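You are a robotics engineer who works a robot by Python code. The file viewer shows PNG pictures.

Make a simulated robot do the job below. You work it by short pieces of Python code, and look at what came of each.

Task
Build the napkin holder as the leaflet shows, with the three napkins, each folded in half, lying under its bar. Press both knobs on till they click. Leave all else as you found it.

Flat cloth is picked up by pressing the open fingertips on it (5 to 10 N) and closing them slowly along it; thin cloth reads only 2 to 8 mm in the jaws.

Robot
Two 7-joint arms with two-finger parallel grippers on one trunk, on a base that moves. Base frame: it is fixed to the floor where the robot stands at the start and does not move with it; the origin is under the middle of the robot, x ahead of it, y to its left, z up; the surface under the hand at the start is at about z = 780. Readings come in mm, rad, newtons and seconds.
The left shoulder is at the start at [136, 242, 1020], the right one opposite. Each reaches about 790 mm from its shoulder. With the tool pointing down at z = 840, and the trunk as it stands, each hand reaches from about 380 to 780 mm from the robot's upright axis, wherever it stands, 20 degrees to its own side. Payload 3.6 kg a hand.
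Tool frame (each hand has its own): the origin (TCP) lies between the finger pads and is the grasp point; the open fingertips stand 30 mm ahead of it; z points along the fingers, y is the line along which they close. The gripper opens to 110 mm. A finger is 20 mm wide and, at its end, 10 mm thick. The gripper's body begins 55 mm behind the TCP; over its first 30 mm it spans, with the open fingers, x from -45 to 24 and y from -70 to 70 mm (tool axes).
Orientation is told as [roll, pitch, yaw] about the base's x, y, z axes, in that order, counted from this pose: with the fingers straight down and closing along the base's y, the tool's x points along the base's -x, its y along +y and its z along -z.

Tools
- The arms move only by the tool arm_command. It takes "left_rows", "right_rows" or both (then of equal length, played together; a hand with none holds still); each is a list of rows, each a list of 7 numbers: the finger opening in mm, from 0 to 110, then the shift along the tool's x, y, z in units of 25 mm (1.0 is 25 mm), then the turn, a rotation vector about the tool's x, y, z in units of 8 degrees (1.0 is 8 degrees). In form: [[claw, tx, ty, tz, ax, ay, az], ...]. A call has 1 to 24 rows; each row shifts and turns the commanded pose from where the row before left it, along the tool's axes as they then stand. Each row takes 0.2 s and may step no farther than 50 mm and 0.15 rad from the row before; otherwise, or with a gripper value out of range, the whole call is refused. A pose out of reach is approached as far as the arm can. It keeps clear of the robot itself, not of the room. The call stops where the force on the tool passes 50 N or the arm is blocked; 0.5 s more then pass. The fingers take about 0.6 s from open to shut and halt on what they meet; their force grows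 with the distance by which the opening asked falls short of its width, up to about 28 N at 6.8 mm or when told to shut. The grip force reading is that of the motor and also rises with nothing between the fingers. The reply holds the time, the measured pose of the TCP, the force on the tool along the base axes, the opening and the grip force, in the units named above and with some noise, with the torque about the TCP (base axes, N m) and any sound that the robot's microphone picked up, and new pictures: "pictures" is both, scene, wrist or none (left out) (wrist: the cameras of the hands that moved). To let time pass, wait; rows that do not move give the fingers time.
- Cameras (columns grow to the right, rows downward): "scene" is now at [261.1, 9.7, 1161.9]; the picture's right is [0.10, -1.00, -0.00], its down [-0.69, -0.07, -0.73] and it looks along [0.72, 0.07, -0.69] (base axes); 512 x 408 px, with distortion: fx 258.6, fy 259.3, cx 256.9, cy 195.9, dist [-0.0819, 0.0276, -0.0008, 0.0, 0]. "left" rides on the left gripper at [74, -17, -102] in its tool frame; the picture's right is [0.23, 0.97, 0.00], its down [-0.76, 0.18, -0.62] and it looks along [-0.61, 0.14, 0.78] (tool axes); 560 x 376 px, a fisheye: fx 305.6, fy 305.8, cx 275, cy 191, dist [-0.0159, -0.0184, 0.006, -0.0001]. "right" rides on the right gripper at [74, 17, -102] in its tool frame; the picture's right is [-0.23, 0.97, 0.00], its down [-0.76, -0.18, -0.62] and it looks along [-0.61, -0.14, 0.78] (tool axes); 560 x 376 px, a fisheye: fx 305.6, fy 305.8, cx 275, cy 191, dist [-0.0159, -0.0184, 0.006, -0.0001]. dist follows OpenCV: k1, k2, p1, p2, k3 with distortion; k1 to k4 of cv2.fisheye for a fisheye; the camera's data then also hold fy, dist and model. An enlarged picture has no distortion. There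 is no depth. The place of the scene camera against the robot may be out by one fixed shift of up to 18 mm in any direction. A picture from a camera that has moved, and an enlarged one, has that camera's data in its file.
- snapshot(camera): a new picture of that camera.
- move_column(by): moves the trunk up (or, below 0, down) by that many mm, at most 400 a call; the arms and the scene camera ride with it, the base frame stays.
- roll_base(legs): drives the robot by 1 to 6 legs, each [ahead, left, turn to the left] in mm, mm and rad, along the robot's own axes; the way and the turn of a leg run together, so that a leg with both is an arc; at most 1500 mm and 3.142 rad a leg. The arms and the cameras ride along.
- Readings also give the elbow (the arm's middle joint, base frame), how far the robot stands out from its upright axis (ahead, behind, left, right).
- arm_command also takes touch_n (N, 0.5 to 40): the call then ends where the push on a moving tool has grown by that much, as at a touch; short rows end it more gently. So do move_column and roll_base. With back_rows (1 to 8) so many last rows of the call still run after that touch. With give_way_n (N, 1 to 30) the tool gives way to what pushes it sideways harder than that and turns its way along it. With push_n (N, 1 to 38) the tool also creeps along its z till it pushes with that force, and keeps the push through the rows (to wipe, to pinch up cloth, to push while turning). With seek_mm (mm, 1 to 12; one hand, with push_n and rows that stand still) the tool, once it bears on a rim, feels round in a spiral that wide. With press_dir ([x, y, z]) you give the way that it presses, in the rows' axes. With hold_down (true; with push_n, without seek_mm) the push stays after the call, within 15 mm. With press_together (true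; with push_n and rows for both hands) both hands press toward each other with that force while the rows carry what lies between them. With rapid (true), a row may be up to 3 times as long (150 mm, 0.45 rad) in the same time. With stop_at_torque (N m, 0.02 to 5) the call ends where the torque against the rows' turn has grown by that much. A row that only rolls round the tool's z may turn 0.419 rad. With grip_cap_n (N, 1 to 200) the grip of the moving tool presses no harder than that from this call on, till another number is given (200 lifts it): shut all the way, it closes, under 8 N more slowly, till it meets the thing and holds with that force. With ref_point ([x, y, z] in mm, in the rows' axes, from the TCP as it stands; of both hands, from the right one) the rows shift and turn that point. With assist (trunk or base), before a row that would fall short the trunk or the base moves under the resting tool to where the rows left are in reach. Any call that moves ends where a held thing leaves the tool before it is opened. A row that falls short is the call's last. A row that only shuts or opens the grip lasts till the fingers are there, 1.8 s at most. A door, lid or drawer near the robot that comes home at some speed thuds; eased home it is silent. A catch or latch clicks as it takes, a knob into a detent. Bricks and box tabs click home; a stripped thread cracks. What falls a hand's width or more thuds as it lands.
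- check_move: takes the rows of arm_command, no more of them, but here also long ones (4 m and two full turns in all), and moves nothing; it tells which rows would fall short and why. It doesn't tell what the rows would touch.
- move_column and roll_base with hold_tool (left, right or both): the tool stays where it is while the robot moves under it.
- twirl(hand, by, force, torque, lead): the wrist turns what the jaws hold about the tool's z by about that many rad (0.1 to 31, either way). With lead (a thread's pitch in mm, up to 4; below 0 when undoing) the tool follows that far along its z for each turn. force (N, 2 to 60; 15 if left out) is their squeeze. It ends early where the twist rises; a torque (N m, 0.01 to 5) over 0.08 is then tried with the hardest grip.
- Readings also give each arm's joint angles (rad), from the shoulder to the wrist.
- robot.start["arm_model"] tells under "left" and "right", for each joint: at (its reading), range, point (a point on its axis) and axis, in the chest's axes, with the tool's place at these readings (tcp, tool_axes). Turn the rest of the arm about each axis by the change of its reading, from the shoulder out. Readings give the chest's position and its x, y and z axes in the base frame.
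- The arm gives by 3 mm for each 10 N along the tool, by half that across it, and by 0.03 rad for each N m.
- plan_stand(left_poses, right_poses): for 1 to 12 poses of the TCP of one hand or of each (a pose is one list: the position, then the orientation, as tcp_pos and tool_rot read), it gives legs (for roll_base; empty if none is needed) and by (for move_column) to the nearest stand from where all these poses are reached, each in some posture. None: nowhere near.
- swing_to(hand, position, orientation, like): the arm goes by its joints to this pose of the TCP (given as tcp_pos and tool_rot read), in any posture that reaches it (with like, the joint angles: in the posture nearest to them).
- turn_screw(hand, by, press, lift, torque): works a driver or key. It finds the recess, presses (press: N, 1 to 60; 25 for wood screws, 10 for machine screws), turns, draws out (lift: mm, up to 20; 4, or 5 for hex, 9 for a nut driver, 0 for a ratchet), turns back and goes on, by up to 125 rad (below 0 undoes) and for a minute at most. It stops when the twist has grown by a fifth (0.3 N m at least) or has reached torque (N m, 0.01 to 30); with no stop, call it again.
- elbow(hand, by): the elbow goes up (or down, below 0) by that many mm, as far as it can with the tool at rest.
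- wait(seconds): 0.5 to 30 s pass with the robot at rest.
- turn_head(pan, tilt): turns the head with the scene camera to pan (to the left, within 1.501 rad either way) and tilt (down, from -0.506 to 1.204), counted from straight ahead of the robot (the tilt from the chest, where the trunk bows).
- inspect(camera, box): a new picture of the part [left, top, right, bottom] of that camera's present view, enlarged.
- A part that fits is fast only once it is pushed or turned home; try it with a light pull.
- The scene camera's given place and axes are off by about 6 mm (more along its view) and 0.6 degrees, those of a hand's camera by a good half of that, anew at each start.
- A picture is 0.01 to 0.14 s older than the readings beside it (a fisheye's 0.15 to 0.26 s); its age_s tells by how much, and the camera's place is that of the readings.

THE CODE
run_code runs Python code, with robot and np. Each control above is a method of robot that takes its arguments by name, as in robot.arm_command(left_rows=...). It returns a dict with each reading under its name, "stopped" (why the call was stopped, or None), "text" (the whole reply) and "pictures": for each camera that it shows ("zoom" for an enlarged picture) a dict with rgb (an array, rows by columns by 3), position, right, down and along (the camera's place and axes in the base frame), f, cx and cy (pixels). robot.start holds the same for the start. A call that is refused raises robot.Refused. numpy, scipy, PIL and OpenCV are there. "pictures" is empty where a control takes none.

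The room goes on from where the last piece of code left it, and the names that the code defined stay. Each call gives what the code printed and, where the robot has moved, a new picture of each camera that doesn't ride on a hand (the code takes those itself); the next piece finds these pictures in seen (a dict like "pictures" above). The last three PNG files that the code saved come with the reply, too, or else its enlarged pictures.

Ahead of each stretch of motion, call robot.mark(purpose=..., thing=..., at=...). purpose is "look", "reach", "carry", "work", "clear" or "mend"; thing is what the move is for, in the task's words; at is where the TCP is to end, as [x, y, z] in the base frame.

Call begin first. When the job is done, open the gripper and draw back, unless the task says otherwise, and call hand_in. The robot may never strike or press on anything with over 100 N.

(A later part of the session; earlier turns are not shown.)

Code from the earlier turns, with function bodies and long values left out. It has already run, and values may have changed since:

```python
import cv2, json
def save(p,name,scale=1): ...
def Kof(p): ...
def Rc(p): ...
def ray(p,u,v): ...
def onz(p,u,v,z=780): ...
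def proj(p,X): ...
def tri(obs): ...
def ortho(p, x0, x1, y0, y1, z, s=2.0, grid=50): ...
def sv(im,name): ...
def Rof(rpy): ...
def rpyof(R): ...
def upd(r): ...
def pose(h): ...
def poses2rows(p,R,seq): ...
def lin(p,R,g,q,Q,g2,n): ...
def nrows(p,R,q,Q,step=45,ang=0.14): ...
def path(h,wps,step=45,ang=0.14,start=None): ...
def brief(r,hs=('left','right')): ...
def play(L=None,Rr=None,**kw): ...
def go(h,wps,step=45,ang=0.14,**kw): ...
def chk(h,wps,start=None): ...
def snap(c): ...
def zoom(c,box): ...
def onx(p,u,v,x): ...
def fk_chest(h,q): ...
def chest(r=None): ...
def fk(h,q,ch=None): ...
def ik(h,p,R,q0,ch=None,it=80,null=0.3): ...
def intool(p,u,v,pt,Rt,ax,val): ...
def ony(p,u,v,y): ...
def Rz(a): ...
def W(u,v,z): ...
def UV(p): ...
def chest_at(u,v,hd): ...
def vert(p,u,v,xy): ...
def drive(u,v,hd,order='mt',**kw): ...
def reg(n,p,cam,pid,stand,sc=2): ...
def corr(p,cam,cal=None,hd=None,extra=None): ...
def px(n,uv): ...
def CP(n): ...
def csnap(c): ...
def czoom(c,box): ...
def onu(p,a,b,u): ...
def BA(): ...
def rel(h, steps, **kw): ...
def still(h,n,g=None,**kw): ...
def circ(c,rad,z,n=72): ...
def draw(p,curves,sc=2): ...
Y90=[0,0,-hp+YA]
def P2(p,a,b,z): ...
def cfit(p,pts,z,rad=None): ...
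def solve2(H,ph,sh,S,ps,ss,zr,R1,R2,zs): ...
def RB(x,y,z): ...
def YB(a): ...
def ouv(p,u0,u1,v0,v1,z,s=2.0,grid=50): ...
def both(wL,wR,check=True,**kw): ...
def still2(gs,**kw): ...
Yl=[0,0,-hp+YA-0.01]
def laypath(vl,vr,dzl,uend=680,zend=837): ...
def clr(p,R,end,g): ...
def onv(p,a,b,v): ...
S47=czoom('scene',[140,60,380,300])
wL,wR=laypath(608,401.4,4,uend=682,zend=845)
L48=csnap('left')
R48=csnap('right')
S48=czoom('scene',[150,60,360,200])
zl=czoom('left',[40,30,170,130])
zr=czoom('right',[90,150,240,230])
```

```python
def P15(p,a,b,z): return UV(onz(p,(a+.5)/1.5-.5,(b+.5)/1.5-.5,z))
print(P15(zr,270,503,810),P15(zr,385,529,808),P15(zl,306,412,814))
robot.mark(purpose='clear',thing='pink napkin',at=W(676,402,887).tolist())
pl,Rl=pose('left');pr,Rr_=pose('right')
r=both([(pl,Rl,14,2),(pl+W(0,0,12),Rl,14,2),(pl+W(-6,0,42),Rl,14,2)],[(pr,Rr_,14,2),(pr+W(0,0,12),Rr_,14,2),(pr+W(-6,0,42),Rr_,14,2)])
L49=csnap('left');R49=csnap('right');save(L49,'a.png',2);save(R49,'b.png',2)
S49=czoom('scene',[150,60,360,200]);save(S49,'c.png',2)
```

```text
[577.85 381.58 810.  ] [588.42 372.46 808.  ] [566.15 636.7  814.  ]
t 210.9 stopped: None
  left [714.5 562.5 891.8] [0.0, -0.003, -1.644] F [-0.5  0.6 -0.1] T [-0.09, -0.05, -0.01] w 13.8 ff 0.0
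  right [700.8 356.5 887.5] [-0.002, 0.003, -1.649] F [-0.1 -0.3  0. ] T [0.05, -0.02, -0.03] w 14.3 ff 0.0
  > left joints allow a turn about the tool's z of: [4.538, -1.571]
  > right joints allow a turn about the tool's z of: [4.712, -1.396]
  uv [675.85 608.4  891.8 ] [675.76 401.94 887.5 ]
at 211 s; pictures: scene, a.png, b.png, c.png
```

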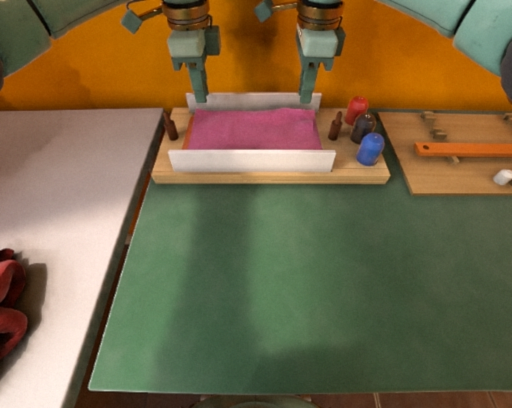

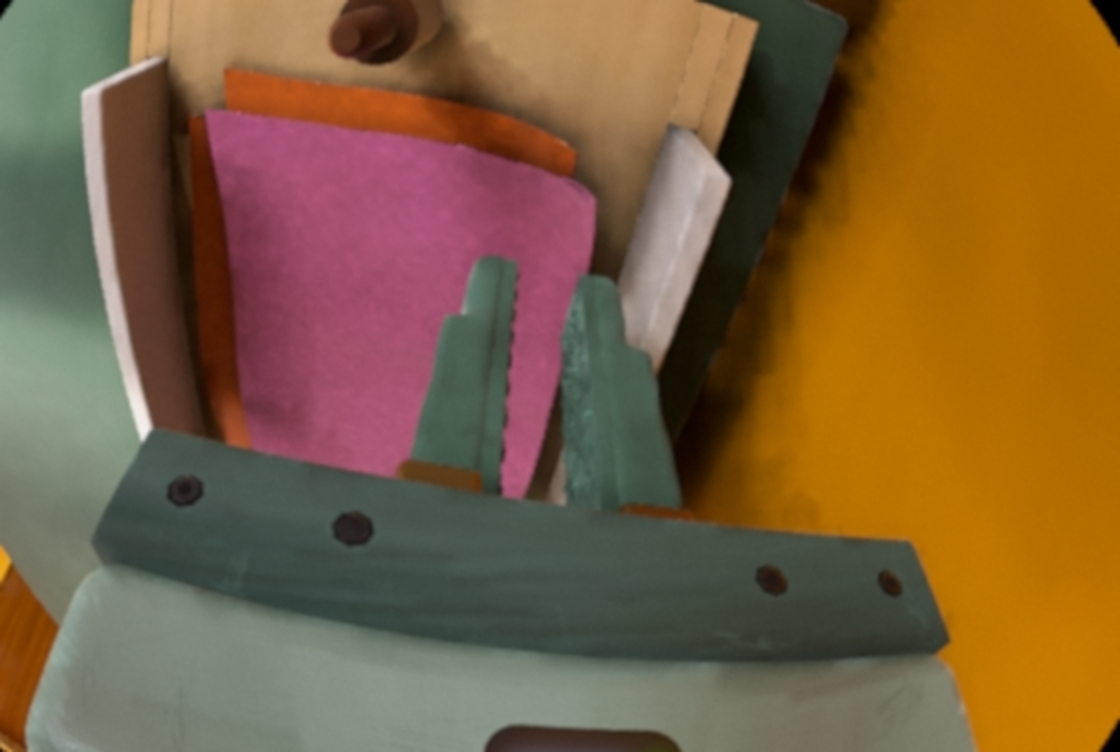

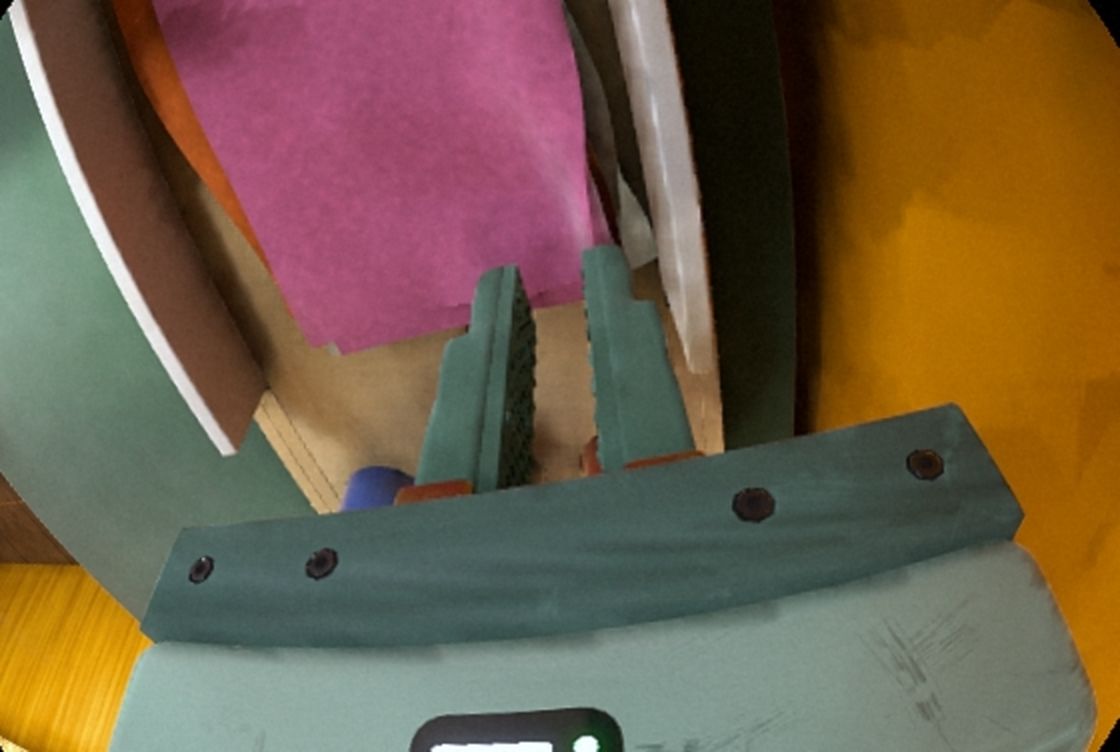

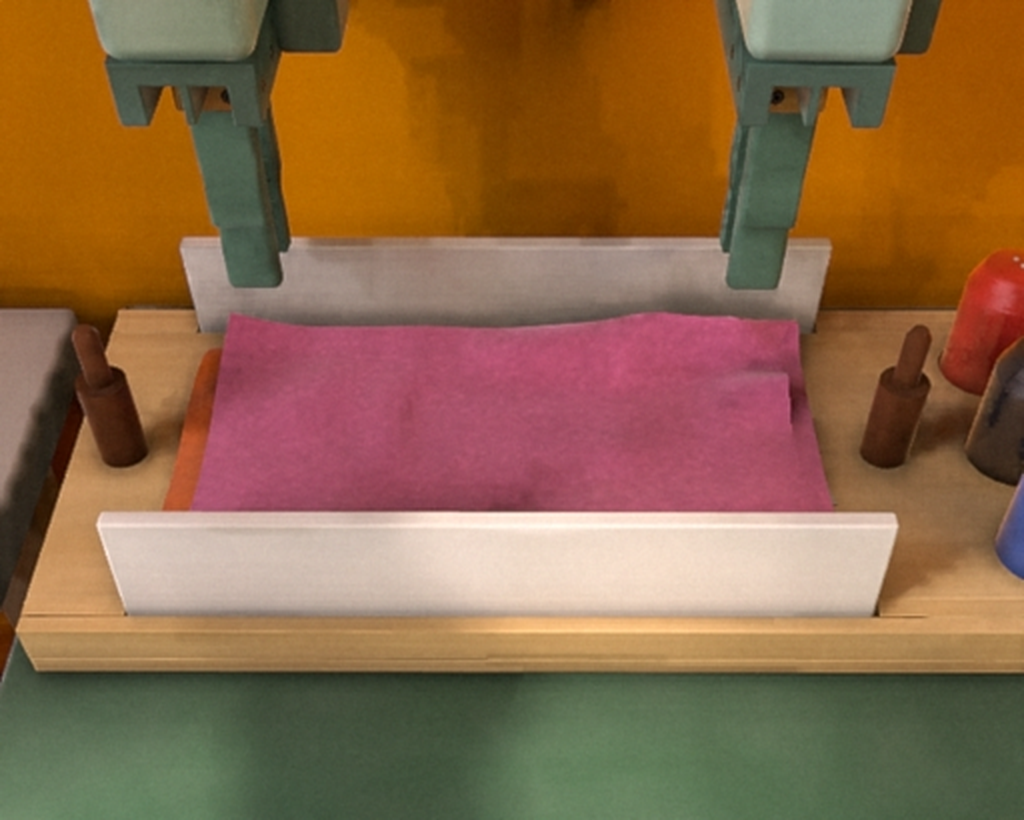

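```python
S50=czoom('scene',[280,95,340,155]);save(S50,'a.png',2)
zr=czoom('right',[140,60,340,200]);save(zr,'b.png',1.5)
def PS(u,v,z,o=Y90): return [float(x) for x in W(u,v,z)]+[float(x) for x in o]
rp=[PS(592,7,818),PS(592,7,890),PS(627,503,900),PS(627,503,863),PS(675.7,-176.9,820),PS(625,345,880),PS(526,33.5,820),PS(630,660,890)]
print(robot.plan_stand(right_poses=rp)['text'])
print(robot.plan_stand(right_poses=rp[:6],left_poses=rp[6:])['text'])
```

```text
legs: [[75.0, -225.0, 0.0], [0.0, 0.0, 1.047]]
by: 100.0
legs: None
by: None
at 211 s; pictures: scene, a.png, b.png
```

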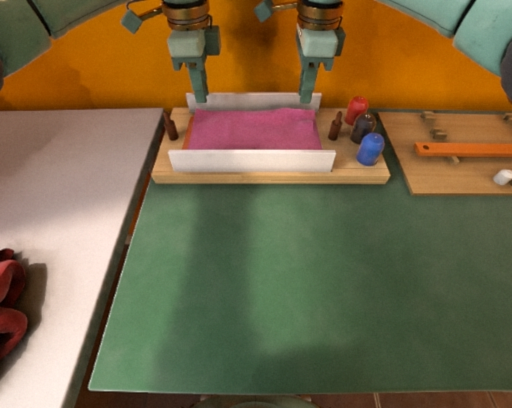

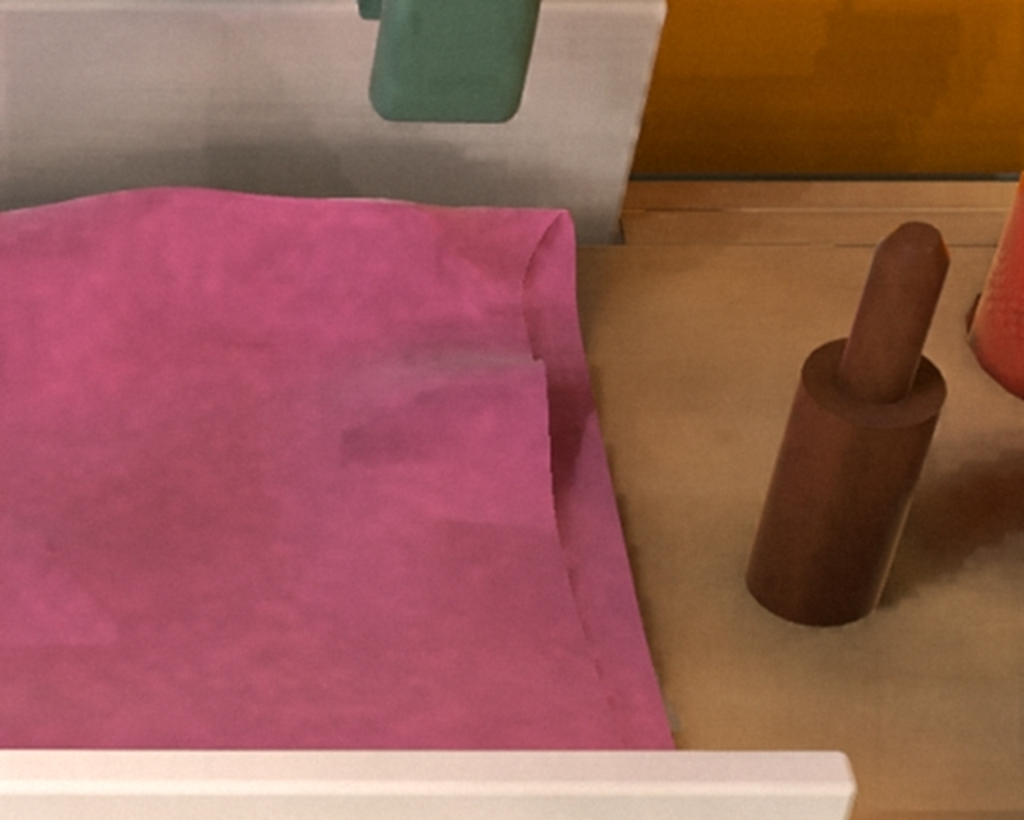

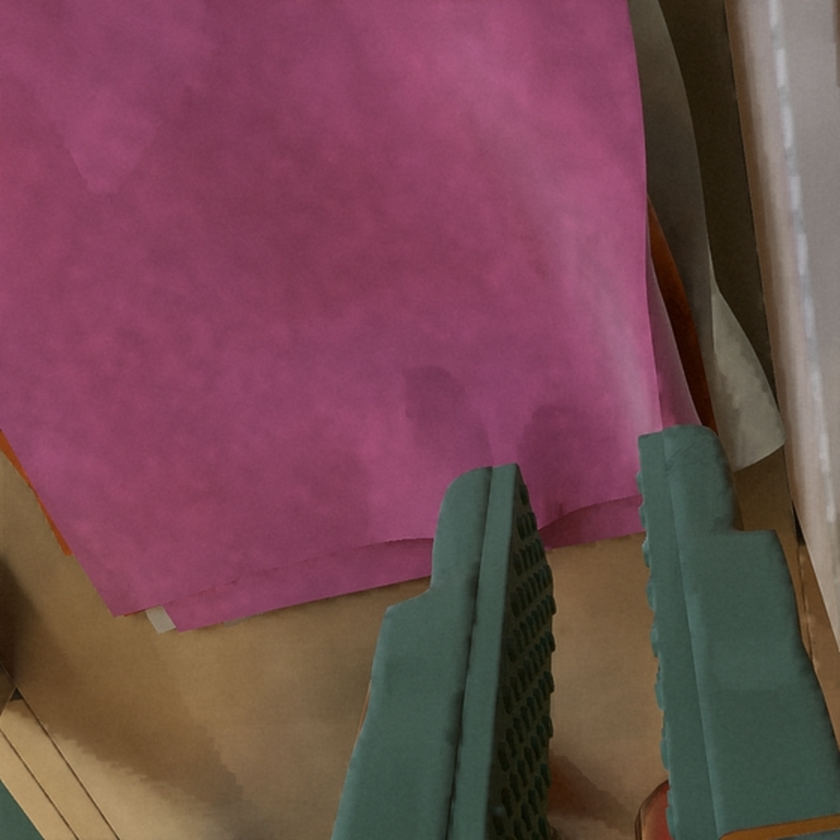

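```python
robot.mark(purpose='clear',thing='napkins',at=W(374,131,915).tolist())
Yq=[0,0,Y90[2]-0.75]
r=both([(W(620,615,905),Yl,30,2),(W(520,660,915),Yl,40,3),(W(434,755,1000),Yl,40,5)],
       [(W(620,395,905),Yl,30,2),(W(520,310,912),[0,0,Y90[2]-0.25],45,3),(W(374,131,915),Yq,55,5)])
if r is not None and not r['stopped']:
    robot.mark(purpose='reach',thing='bar',at=W(592,7,880).tolist())
    drive(-10,325,0.75)
    r=upd(robot.turn_head(pan=-0.85,tilt=0.72))
    print(UV(pose('left')[0]),UV(pose('right')[0]),r['right_tool_rot'])
    print(chk('right',[(W(590,7,890),Y90,55),(W(590,7,818),Y90,55),(W(590,7,905),Y90,55),(W(628,502,905),Y90,55),(W(628,502,863),Y90,55)]))
```

```text
t 213.4 stopped: None
  left [482.9 725.2 998.9] [0.0, 0.0, -1.651] F [ 0.1  0.4 -0.4] T [-0.04, 0.01, -0.01] w 40.0 ff 0.1
  right [382.1 106.1 914.5] [0.003, 0.007, -2.384] F [0.  0.1 0. ] T [0.01, 0.0, -0.02] w 53.5 ff 0.1
  > left joints allow a turn about the tool's z of: [4.887, -1.396]
  > right joints allow a turn about the tool's z of: [3.84, -2.094]
  uv [434.02 755.47 998.9 ] [374.27 131.07 914.5 ]
t 216.8 stopped: None
  left [190.2 796.1 999.1] [0.0, 0.0, -0.887] F [-0.6  0.4 -0.4] T [-0.05, -0.07, -0.02] w 40.0 ff 0.1
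  right [545.4 278.7 915.1] [0.004, 0.0, -1.62] F [-0.1 -0.1  0.1] T [0.02, 0.01, -0.01] w 53.5 ff 0.1
robot uv [-10.7 322.6   0. ] 0.7609999999999999
[138.03 806.26 999.1 ] [525.8  312.96 914.4 ] [0.004, 0.002, -1.621]
every row is in reach
at 218 s; pictures: scene
```

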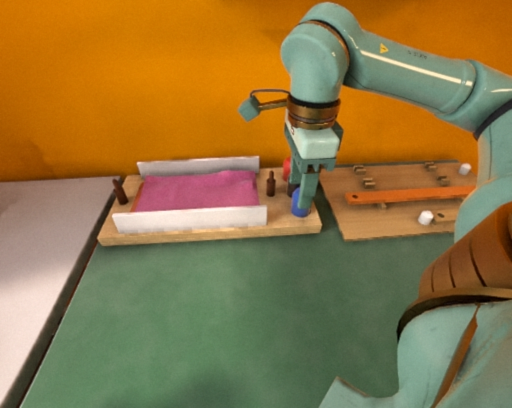

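```python
R51=csnap('right');save(R51,'a.png',2)
robot.mark(purpose='reach',thing='bar',at=W(590,7,818).tolist())
r=go('right',[(W(575,165,905),Y90,55,4)])
print(UV(pose('right')[0]))
R52=csnap('right');save(R52,'b.png',2)
```

```text
t 220.4 stopped: None
  right [585.4 128.2 905.8] [0.0, 0.0, -1.639] F [-0.1 -0.1  0.2] T [0.02, -0.01, -0.02] w 53.5 ff 0.1
  > right joints allow a turn about the tool's z of: [4.887, -1.745]
[575.67 166.53 905.8 ]
at 220 s; pictures: scene, a.png, b.png
```

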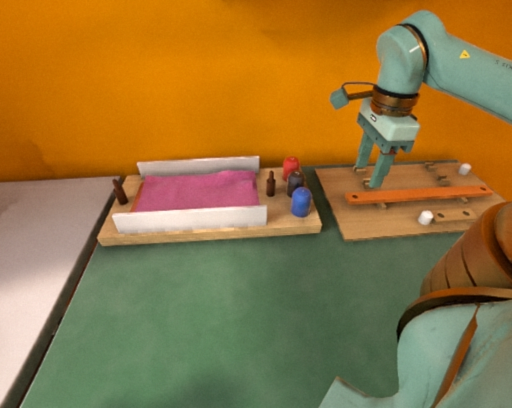

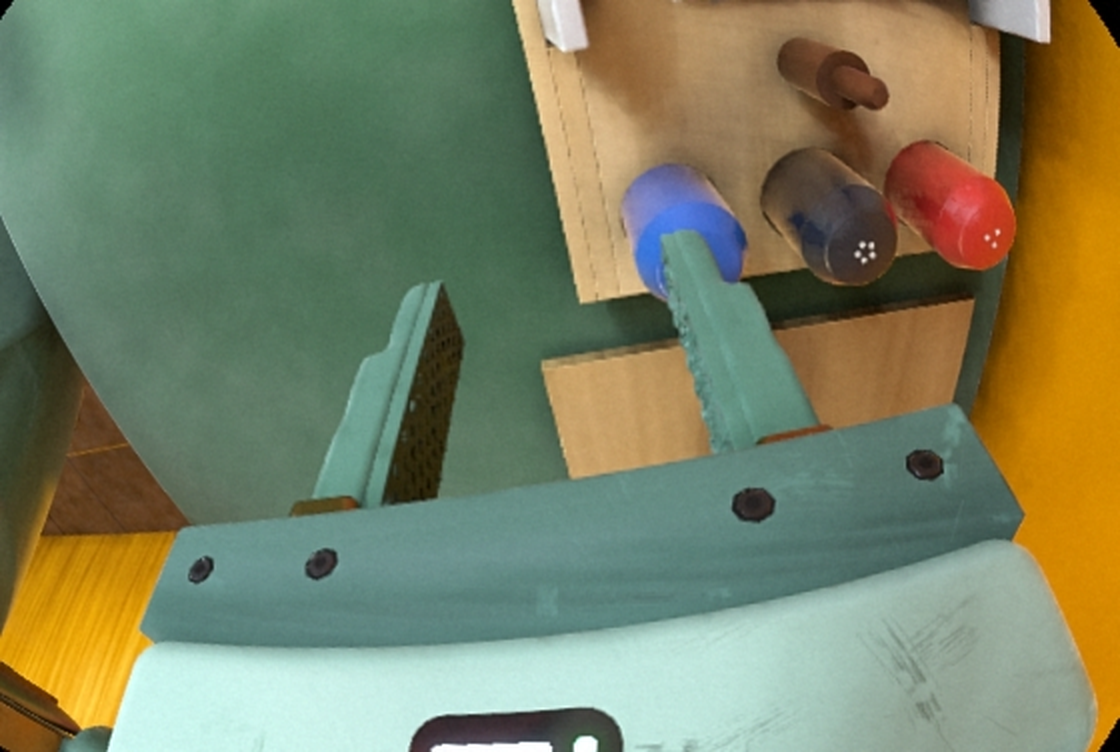

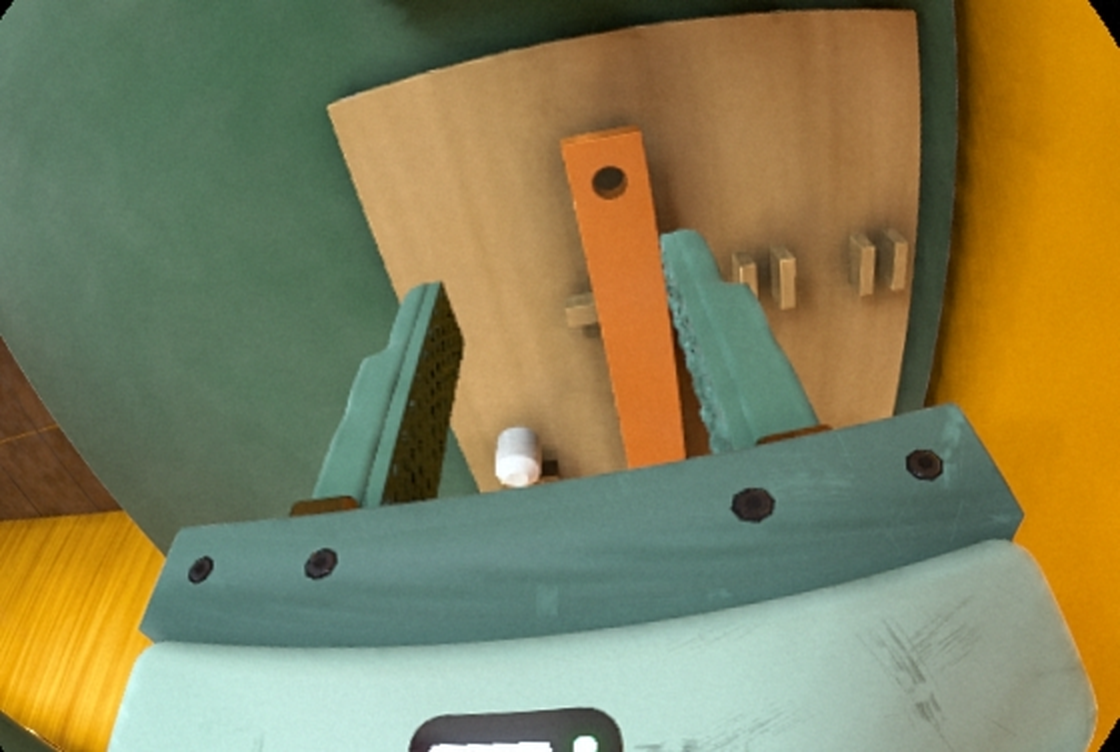

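```python
Hb=czoom('right',[270,50,340,120]);save(Hb,'a.png',2)
Sa=czoom('scene',[335,178,385,218]);Sb=czoom('scene',[455,172,505,212])
Sl=czoom('scene',[95,168,145,208]);Sr=czoom('scene',[246,163,296,203])
from PIL import Image
def cat(ps,name,sc=2):
    ims=[cv2.resize(p['rgb'],None,fx=sc,fy=sc,interpolation=cv2.INTER_CUBIC) for p in ps]
    Image.fromarray(np.concatenate(ims,1)).save(name)
cat([Sa,Sb],'b.png');cat([Sl,Sr],'c.png');print(Sa['rgb'].shape)
```

```text
(410, 512, 3)
at 220 s; pictures: a.png
```

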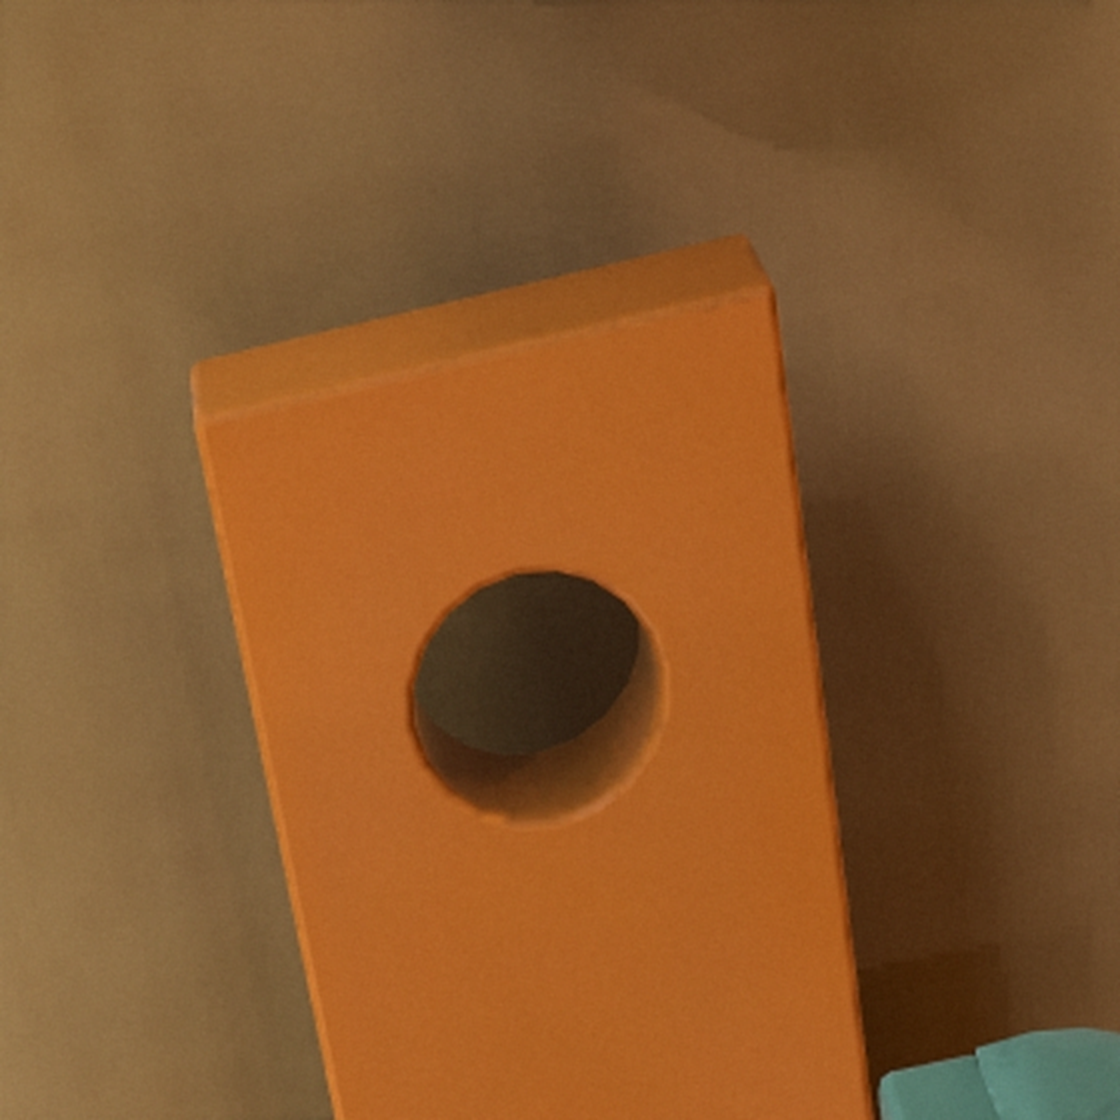

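```python
def cat(ps,name,sc=2):
    q=dict(ps[0]);q['rgb']=np.concatenate([p['rgb'] for p in ps],1);save(q,name,sc)
cat([Sa,Sb],'b.png');cat([Sl,Sr],'c.png')
hb=[(412,700),(540,571),(668,680),(540,828),(445,610),(630,605),(630,780),(445,785)]
print(cfit(Hb,hb,803.3),UV(P2(Hb,203,424,803.3)),UV(P2(Hb,773,284,803.3)),UV(P2(Hb,343,1115,803.3)),UV(P2(Hb,868,1080,803.3)))
print(UV(P2(R52,626,466,803.3)),UV(P2(R52,685,456,803.3)))
print('pin R',UV(P2(R51,879,96,862.5)),'shoulder',UV(P2(R51,843,79,838.5)))
```

```text
(array([596.19, 165.35]), np.float64(6.427396796886878)) [582.66 182.23 803.3 ] [610.23 182.31 803.3 ] [582.3 145.7 803.3] [609.89 141.26 803.3 ]
[579.12  24.78 803.3 ] [608.33  24.35 803.3 ]
pin R [624.62 346.99 862.5 ] shoulder [624.54 346.96 838.5 ]
at 220 s; pictures: none, as the robot has not moved
```

```python
cat([Sa,Sb],'d.png',1);cat([Sl,Sr],'e.png',1)
```

```text
at 220 s; pictures: d.png, e.png
```

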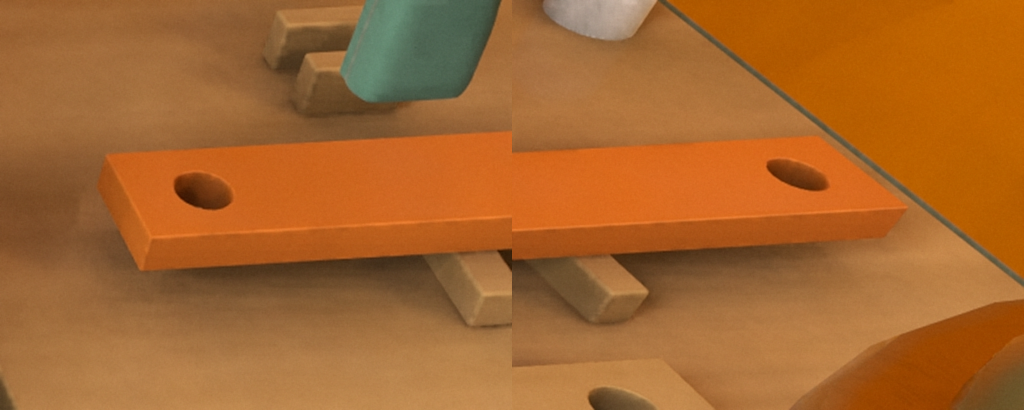

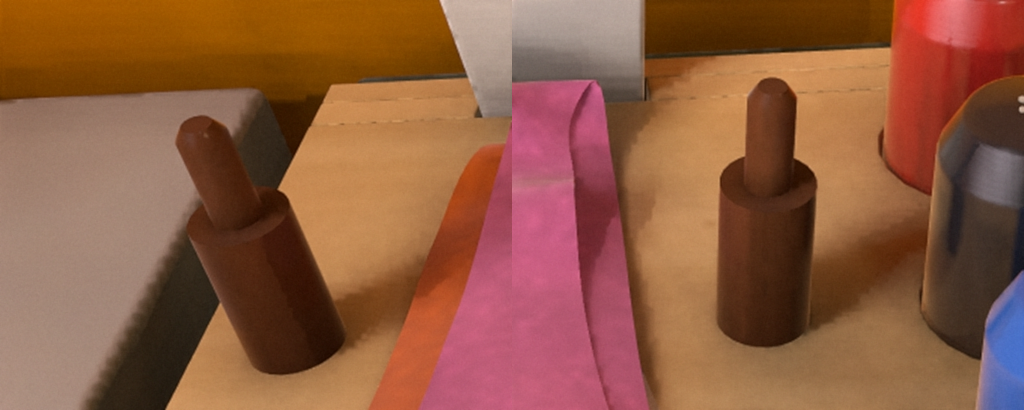

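```python
def P1(p,a,b,z): return UV(onz(p,a,b,z))
ha=P1(Sa,203.5,190.5,803.3);hb_=P1(Sb,797.5-512,174.5,803.3);print(ha,hb_,np.linalg.norm(ha-hb_),(ha+hb_)/2,np.arctan2(ha[0]-hb_[0],ha[1]-hb_[1]))
pL=P1(Sl,197.5,125,862.5);pR=P1(Sr,772.5-512,86.5,862.5);print(pL,pR,np.linalg.norm(pL-pR))
print(P1(Sl,238,215,838.5),P1(Sr,768.5-512,183,838.5))
print(P1(Sl,296,345,801.3),P1(Sr,763-512,316,801.3))
print(onu(Sa,152,238,582.5),onu(Sa,142,270,582.5))
```

```text
[597.3  167.23 803.3 ] [ 594.53 -148.75  803.3 ] 315.99472746508184 [595.92   9.24 803.3 ] 0.008784495344336085
[626.23 662.96 862.5 ] [623.99 348.64 862.5 ] 314.3302917150283
[626.91 663.6  838.5 ] [624.02 348.57 838.5 ]
[627.6  664.49 801.3 ] [625.98 348.14 801.3 ]
[582.5  184.6  804.16] [582.5  184.54 794.9 ]
at 220 s; pictures: none, as the robot has not moved
```

```python
Yb=[0,0,Y90[2]-0.01]
r=go('right',[(W(592,40,885),Yb,50,3),(W(594,7,852),Yb,50,2)])
print(UV(pose('right')[0]))
R53=csnap('right');save(R53,'a.png',2)
```

```text
t 221.9 stopped: None
  right [593.2 -32.9 852.6] [0.0, 0.0, -1.646] F [ 0.  -0.1  0. ] T [0.02, 0.01, -0.02] w 50.5 ff 0.0
  > right joints allow a turn about the tool's z of: [5.236, -1.222]
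[594.08   6.29 852.6 ]
at 222 s; pictures: scene, a.png
```

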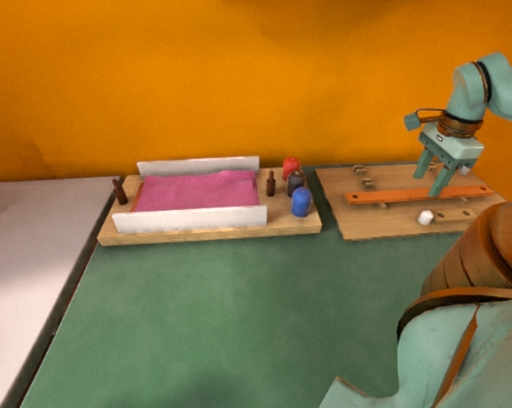

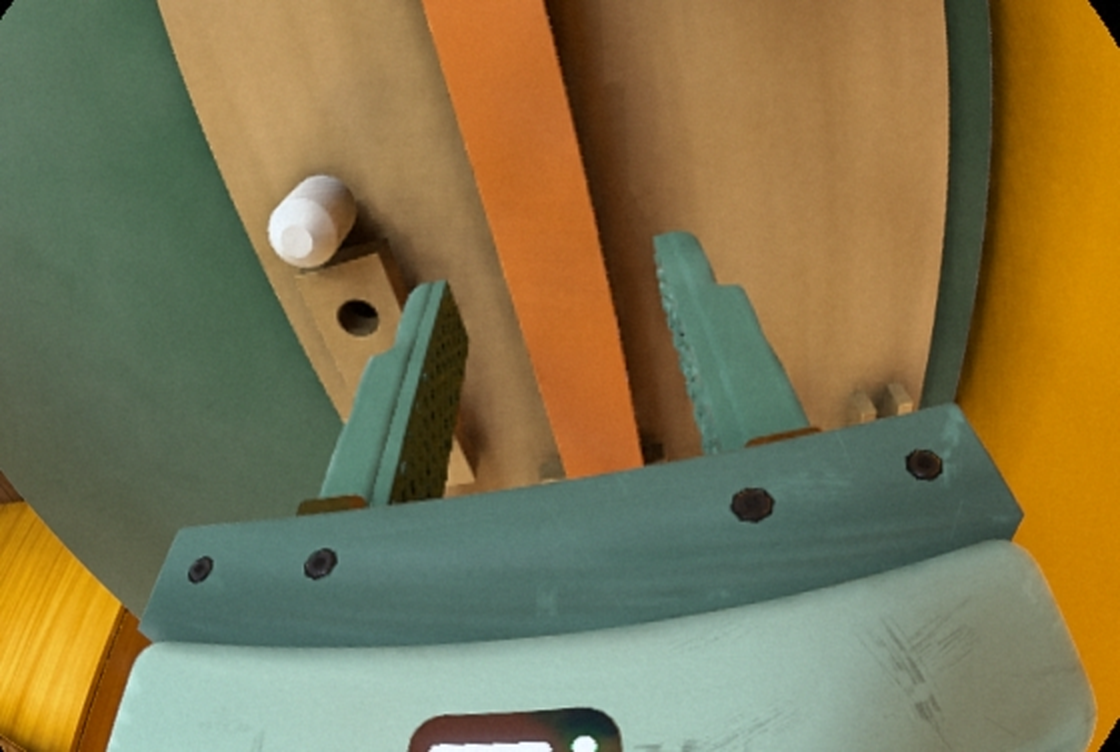

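```python
for a,b in [(423,2),(544,2),(493,230),(598,230),(566,476),(642,465)]: print(UV(P2(R53,a,b,803.3)))
K1=czoom('right',[125,78,190,143]);save(K1,'a.png',2)
print('knob',UV(P2(R53,296,242,808.4)))
pt,Rt=pose('right')
for a,b in [(444,283),(654,238)]: print(intool(R53,a/2-.25,b/2-.25,pt,Rt,2,29))
```

```text
[580.06  83.51 803.3 ]
[607.78  75.31 803.3 ]
[579.7   18.91 803.3 ]
[607.33  12.17 803.3 ]
[577.81 -79.24 803.3 ]
[605.69 -80.42 803.3 ]
knob [526.2   33.24 808.4 ]
[  9.93 -26.26  29.  ]
[10.34 26.25 29.  ]
at 222 s; pictures: a.png
```

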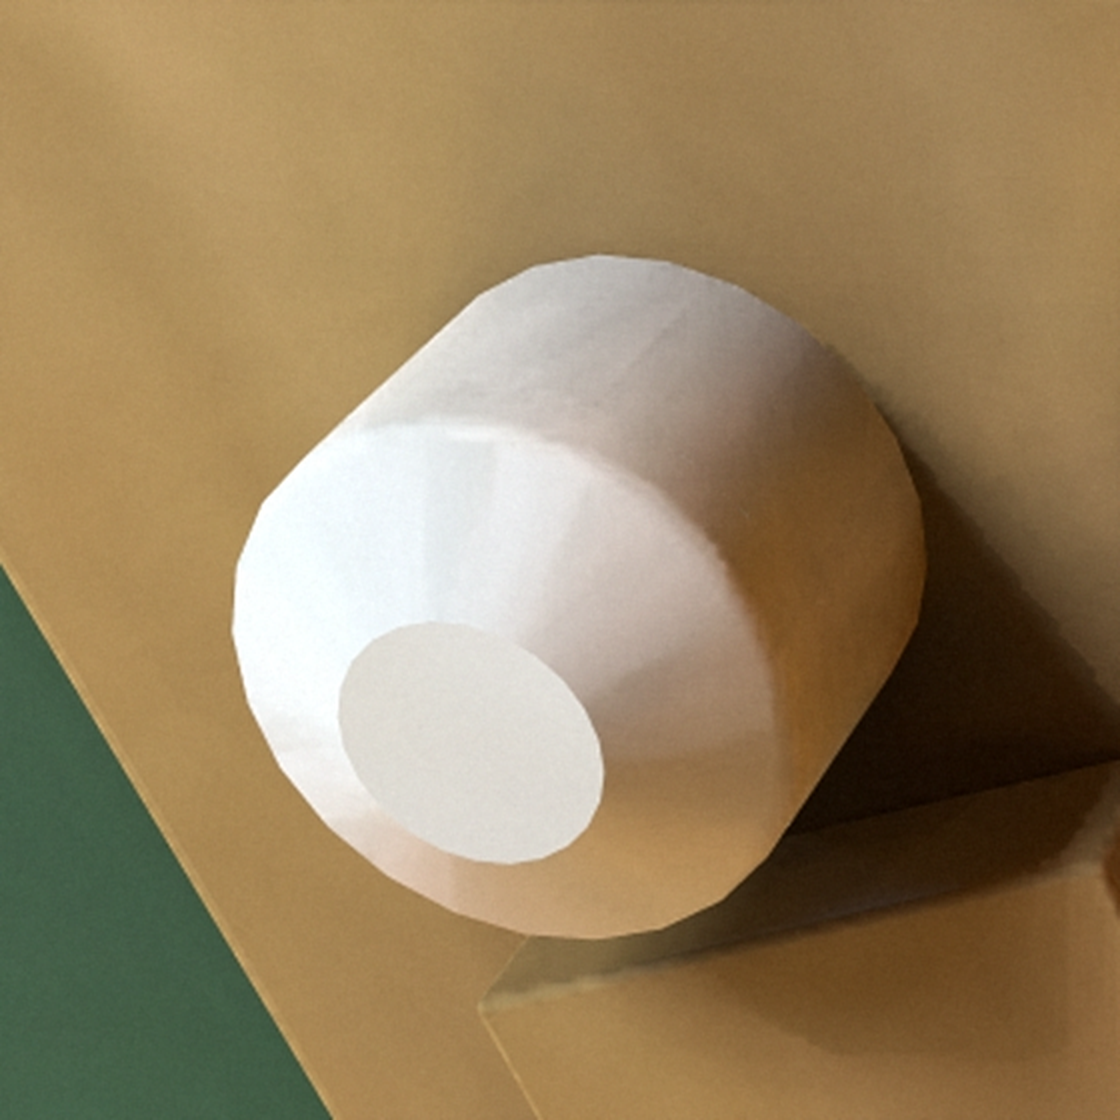

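```python
r=go('right',[(W(593.3,7,828),Yb,46,2),(W(593.3,7,818.5),Yb,42,2)])
r=still('right',1,0)
R54=csnap('right');save(R54,'a.png',2)
```

```text
t 223.0 stopped: None
  right [592.6 -31.4 818.6] [-0.001, -0.002, -1.646] F [ 0.   0.1 -0.1] T [-0.01, 0.0, -0.02] w 42.4 ff 0.0
  > right joints allow a turn about the tool's z of: [5.236, -1.222]
t 223.6 stopped: None
  right [592.2 -31.9 818.2] [-0.003, -0.002, -1.646] F [-0.4  0.4  0.5] T [0.0, -0.02, -0.02] w 27.0 ff 27.6
  > left_mean force: [-0.64, 0.07, -0.21]
  > right_mean force: [-0.1, 0.14, 0.17]
  > right joints allow a turn about the tool's z of: [5.236, -1.222]
  uv [593.01   7.23 818.2 ]
at 224 s; pictures: scene, a.png
```

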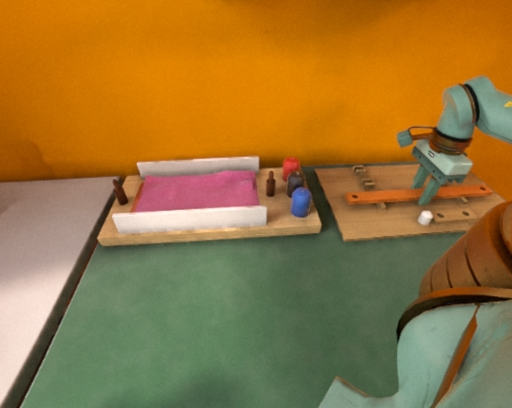

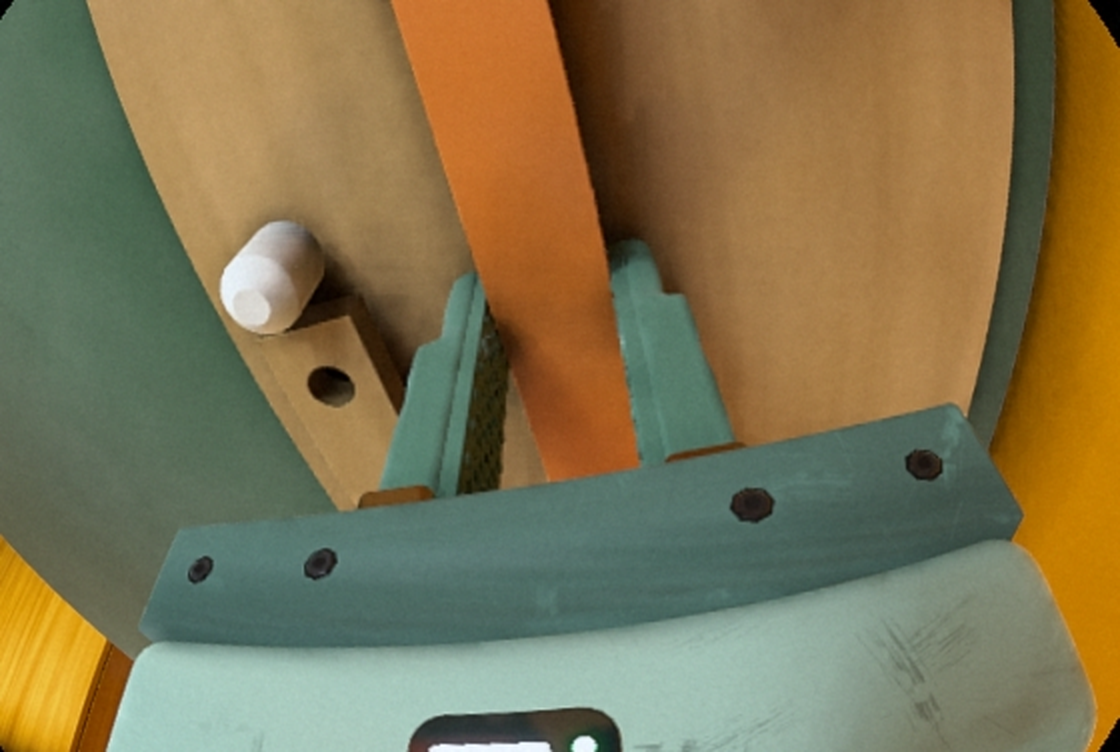

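```python
K1b=czoom('right',[102,104,172,174])
robot.mark(purpose='carry',thing='bar',at=W(627,503,863).tolist())
r=go('right',[(W(593.2,7,840),Yb,0,2),(W(596,20,885),Yb,0,2),(W(602,70,907),Yb,0,2)])
print(UV(pose('right')[0]))
S55=czoom('scene',[320,110,512,230]);save(S55,'a.png',2)
R55=csnap('right');save(R55,'b.png',2)
```

```text
t 225.4 stopped: None
  right [605.5  30.5 907.1] [0.0, 0.003, -1.648] F [-0.1 -0.2 -0.6] T [0.04, 0.0, -0.02] w 27.0 ff 27.9
  > right joints allow a turn about the tool's z of: [5.061, -1.396]
[602.17  70.37 907.1 ]
at 225 s; pictures: scene, a.png, b.png
```

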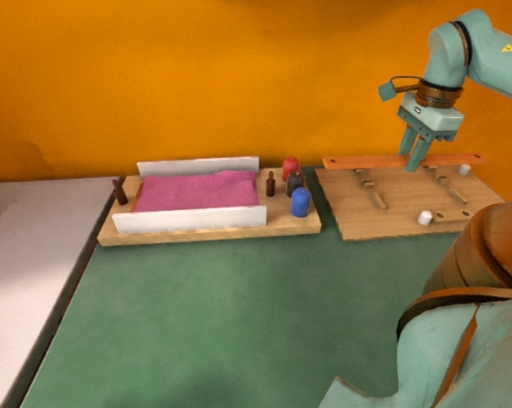

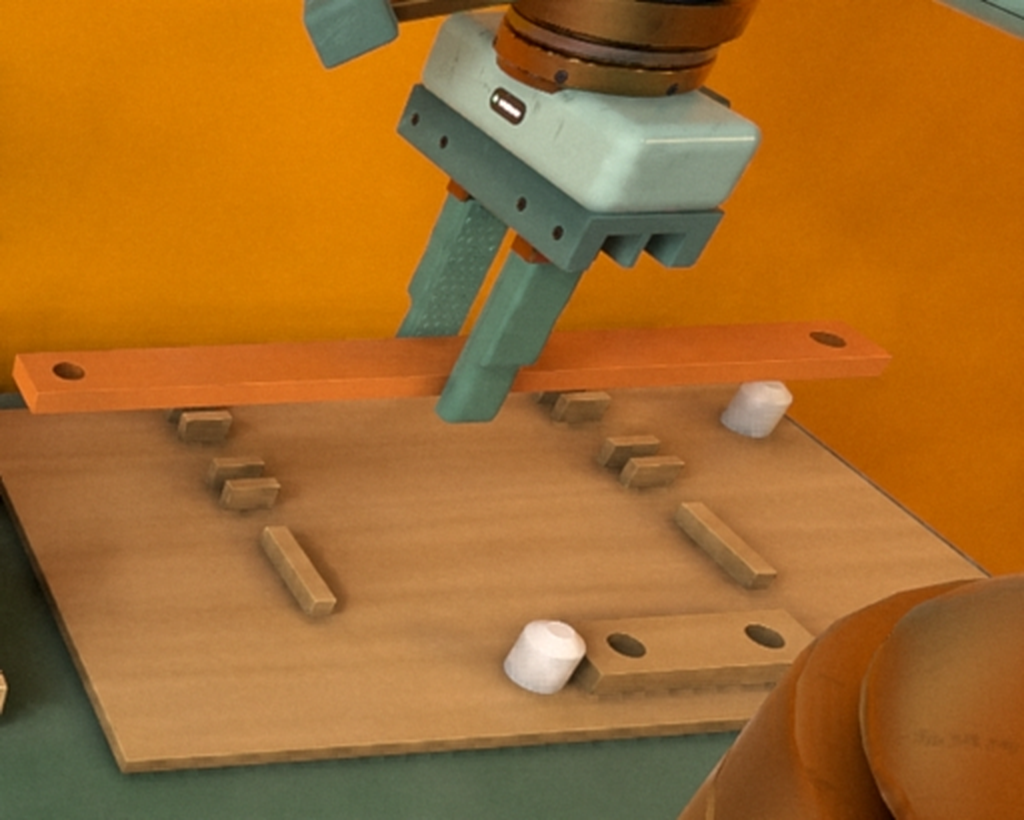

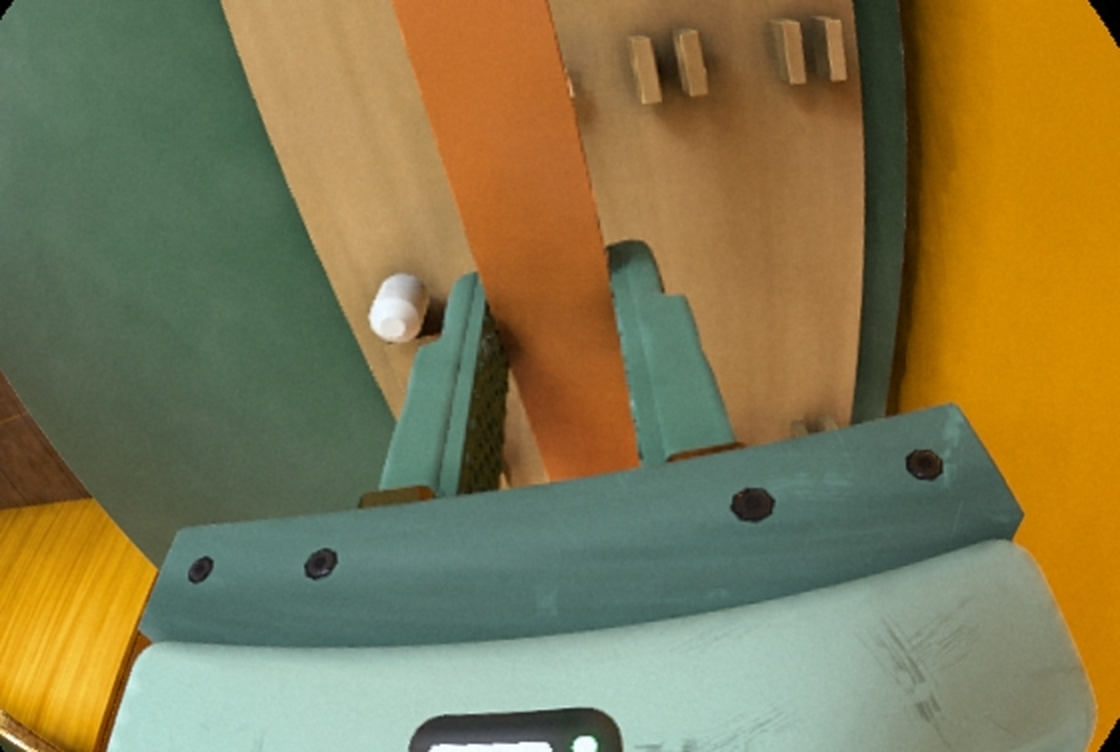

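```python
a=UV(P2(S55,68,371,892.2));b=UV(P2(S55,827,339.5,892.2));print(a,b,np.linalg.norm(a-b),(a+b)/2)
if abs((a[0]-b[0])-3)<10:
    r=go('right',[(W(608,130,909),Yb,0,2),(W(626,470,909),Yb,0,9),(W(627,503,906),Yb,0,2),(W(627,503,898),Yb,0,2)])
    print(UV(pose('right')[0]))
    Sl2=czoom('scene',[85,152,135,192]);Sr2=czoom('scene',[246,147,296,187]);save(Sl2,'a.png',2);save(Sr2,'b.png',2)
    R56=csnap('right');save(R56,'c.png',2)
```

```text
[607.06 229.76 892.2 ] [600.76 -83.12 892.2 ] 312.9429598544581 [603.91  73.32 892.2 ]
t 229.0 stopped: None
  right [657.5 460.3 897.3] [0.005, -0.005, -1.649] F [-0.1 -0.2 -0.5] T [0.04, 0.01, -0.02] w 27.0 ff 27.8
  > right joints allow a turn about the tool's z of: [4.189, -2.269]
[625.71 502.66 897.3 ]
at 229 s; pictures: scene, a.png, b.png, c.png
```

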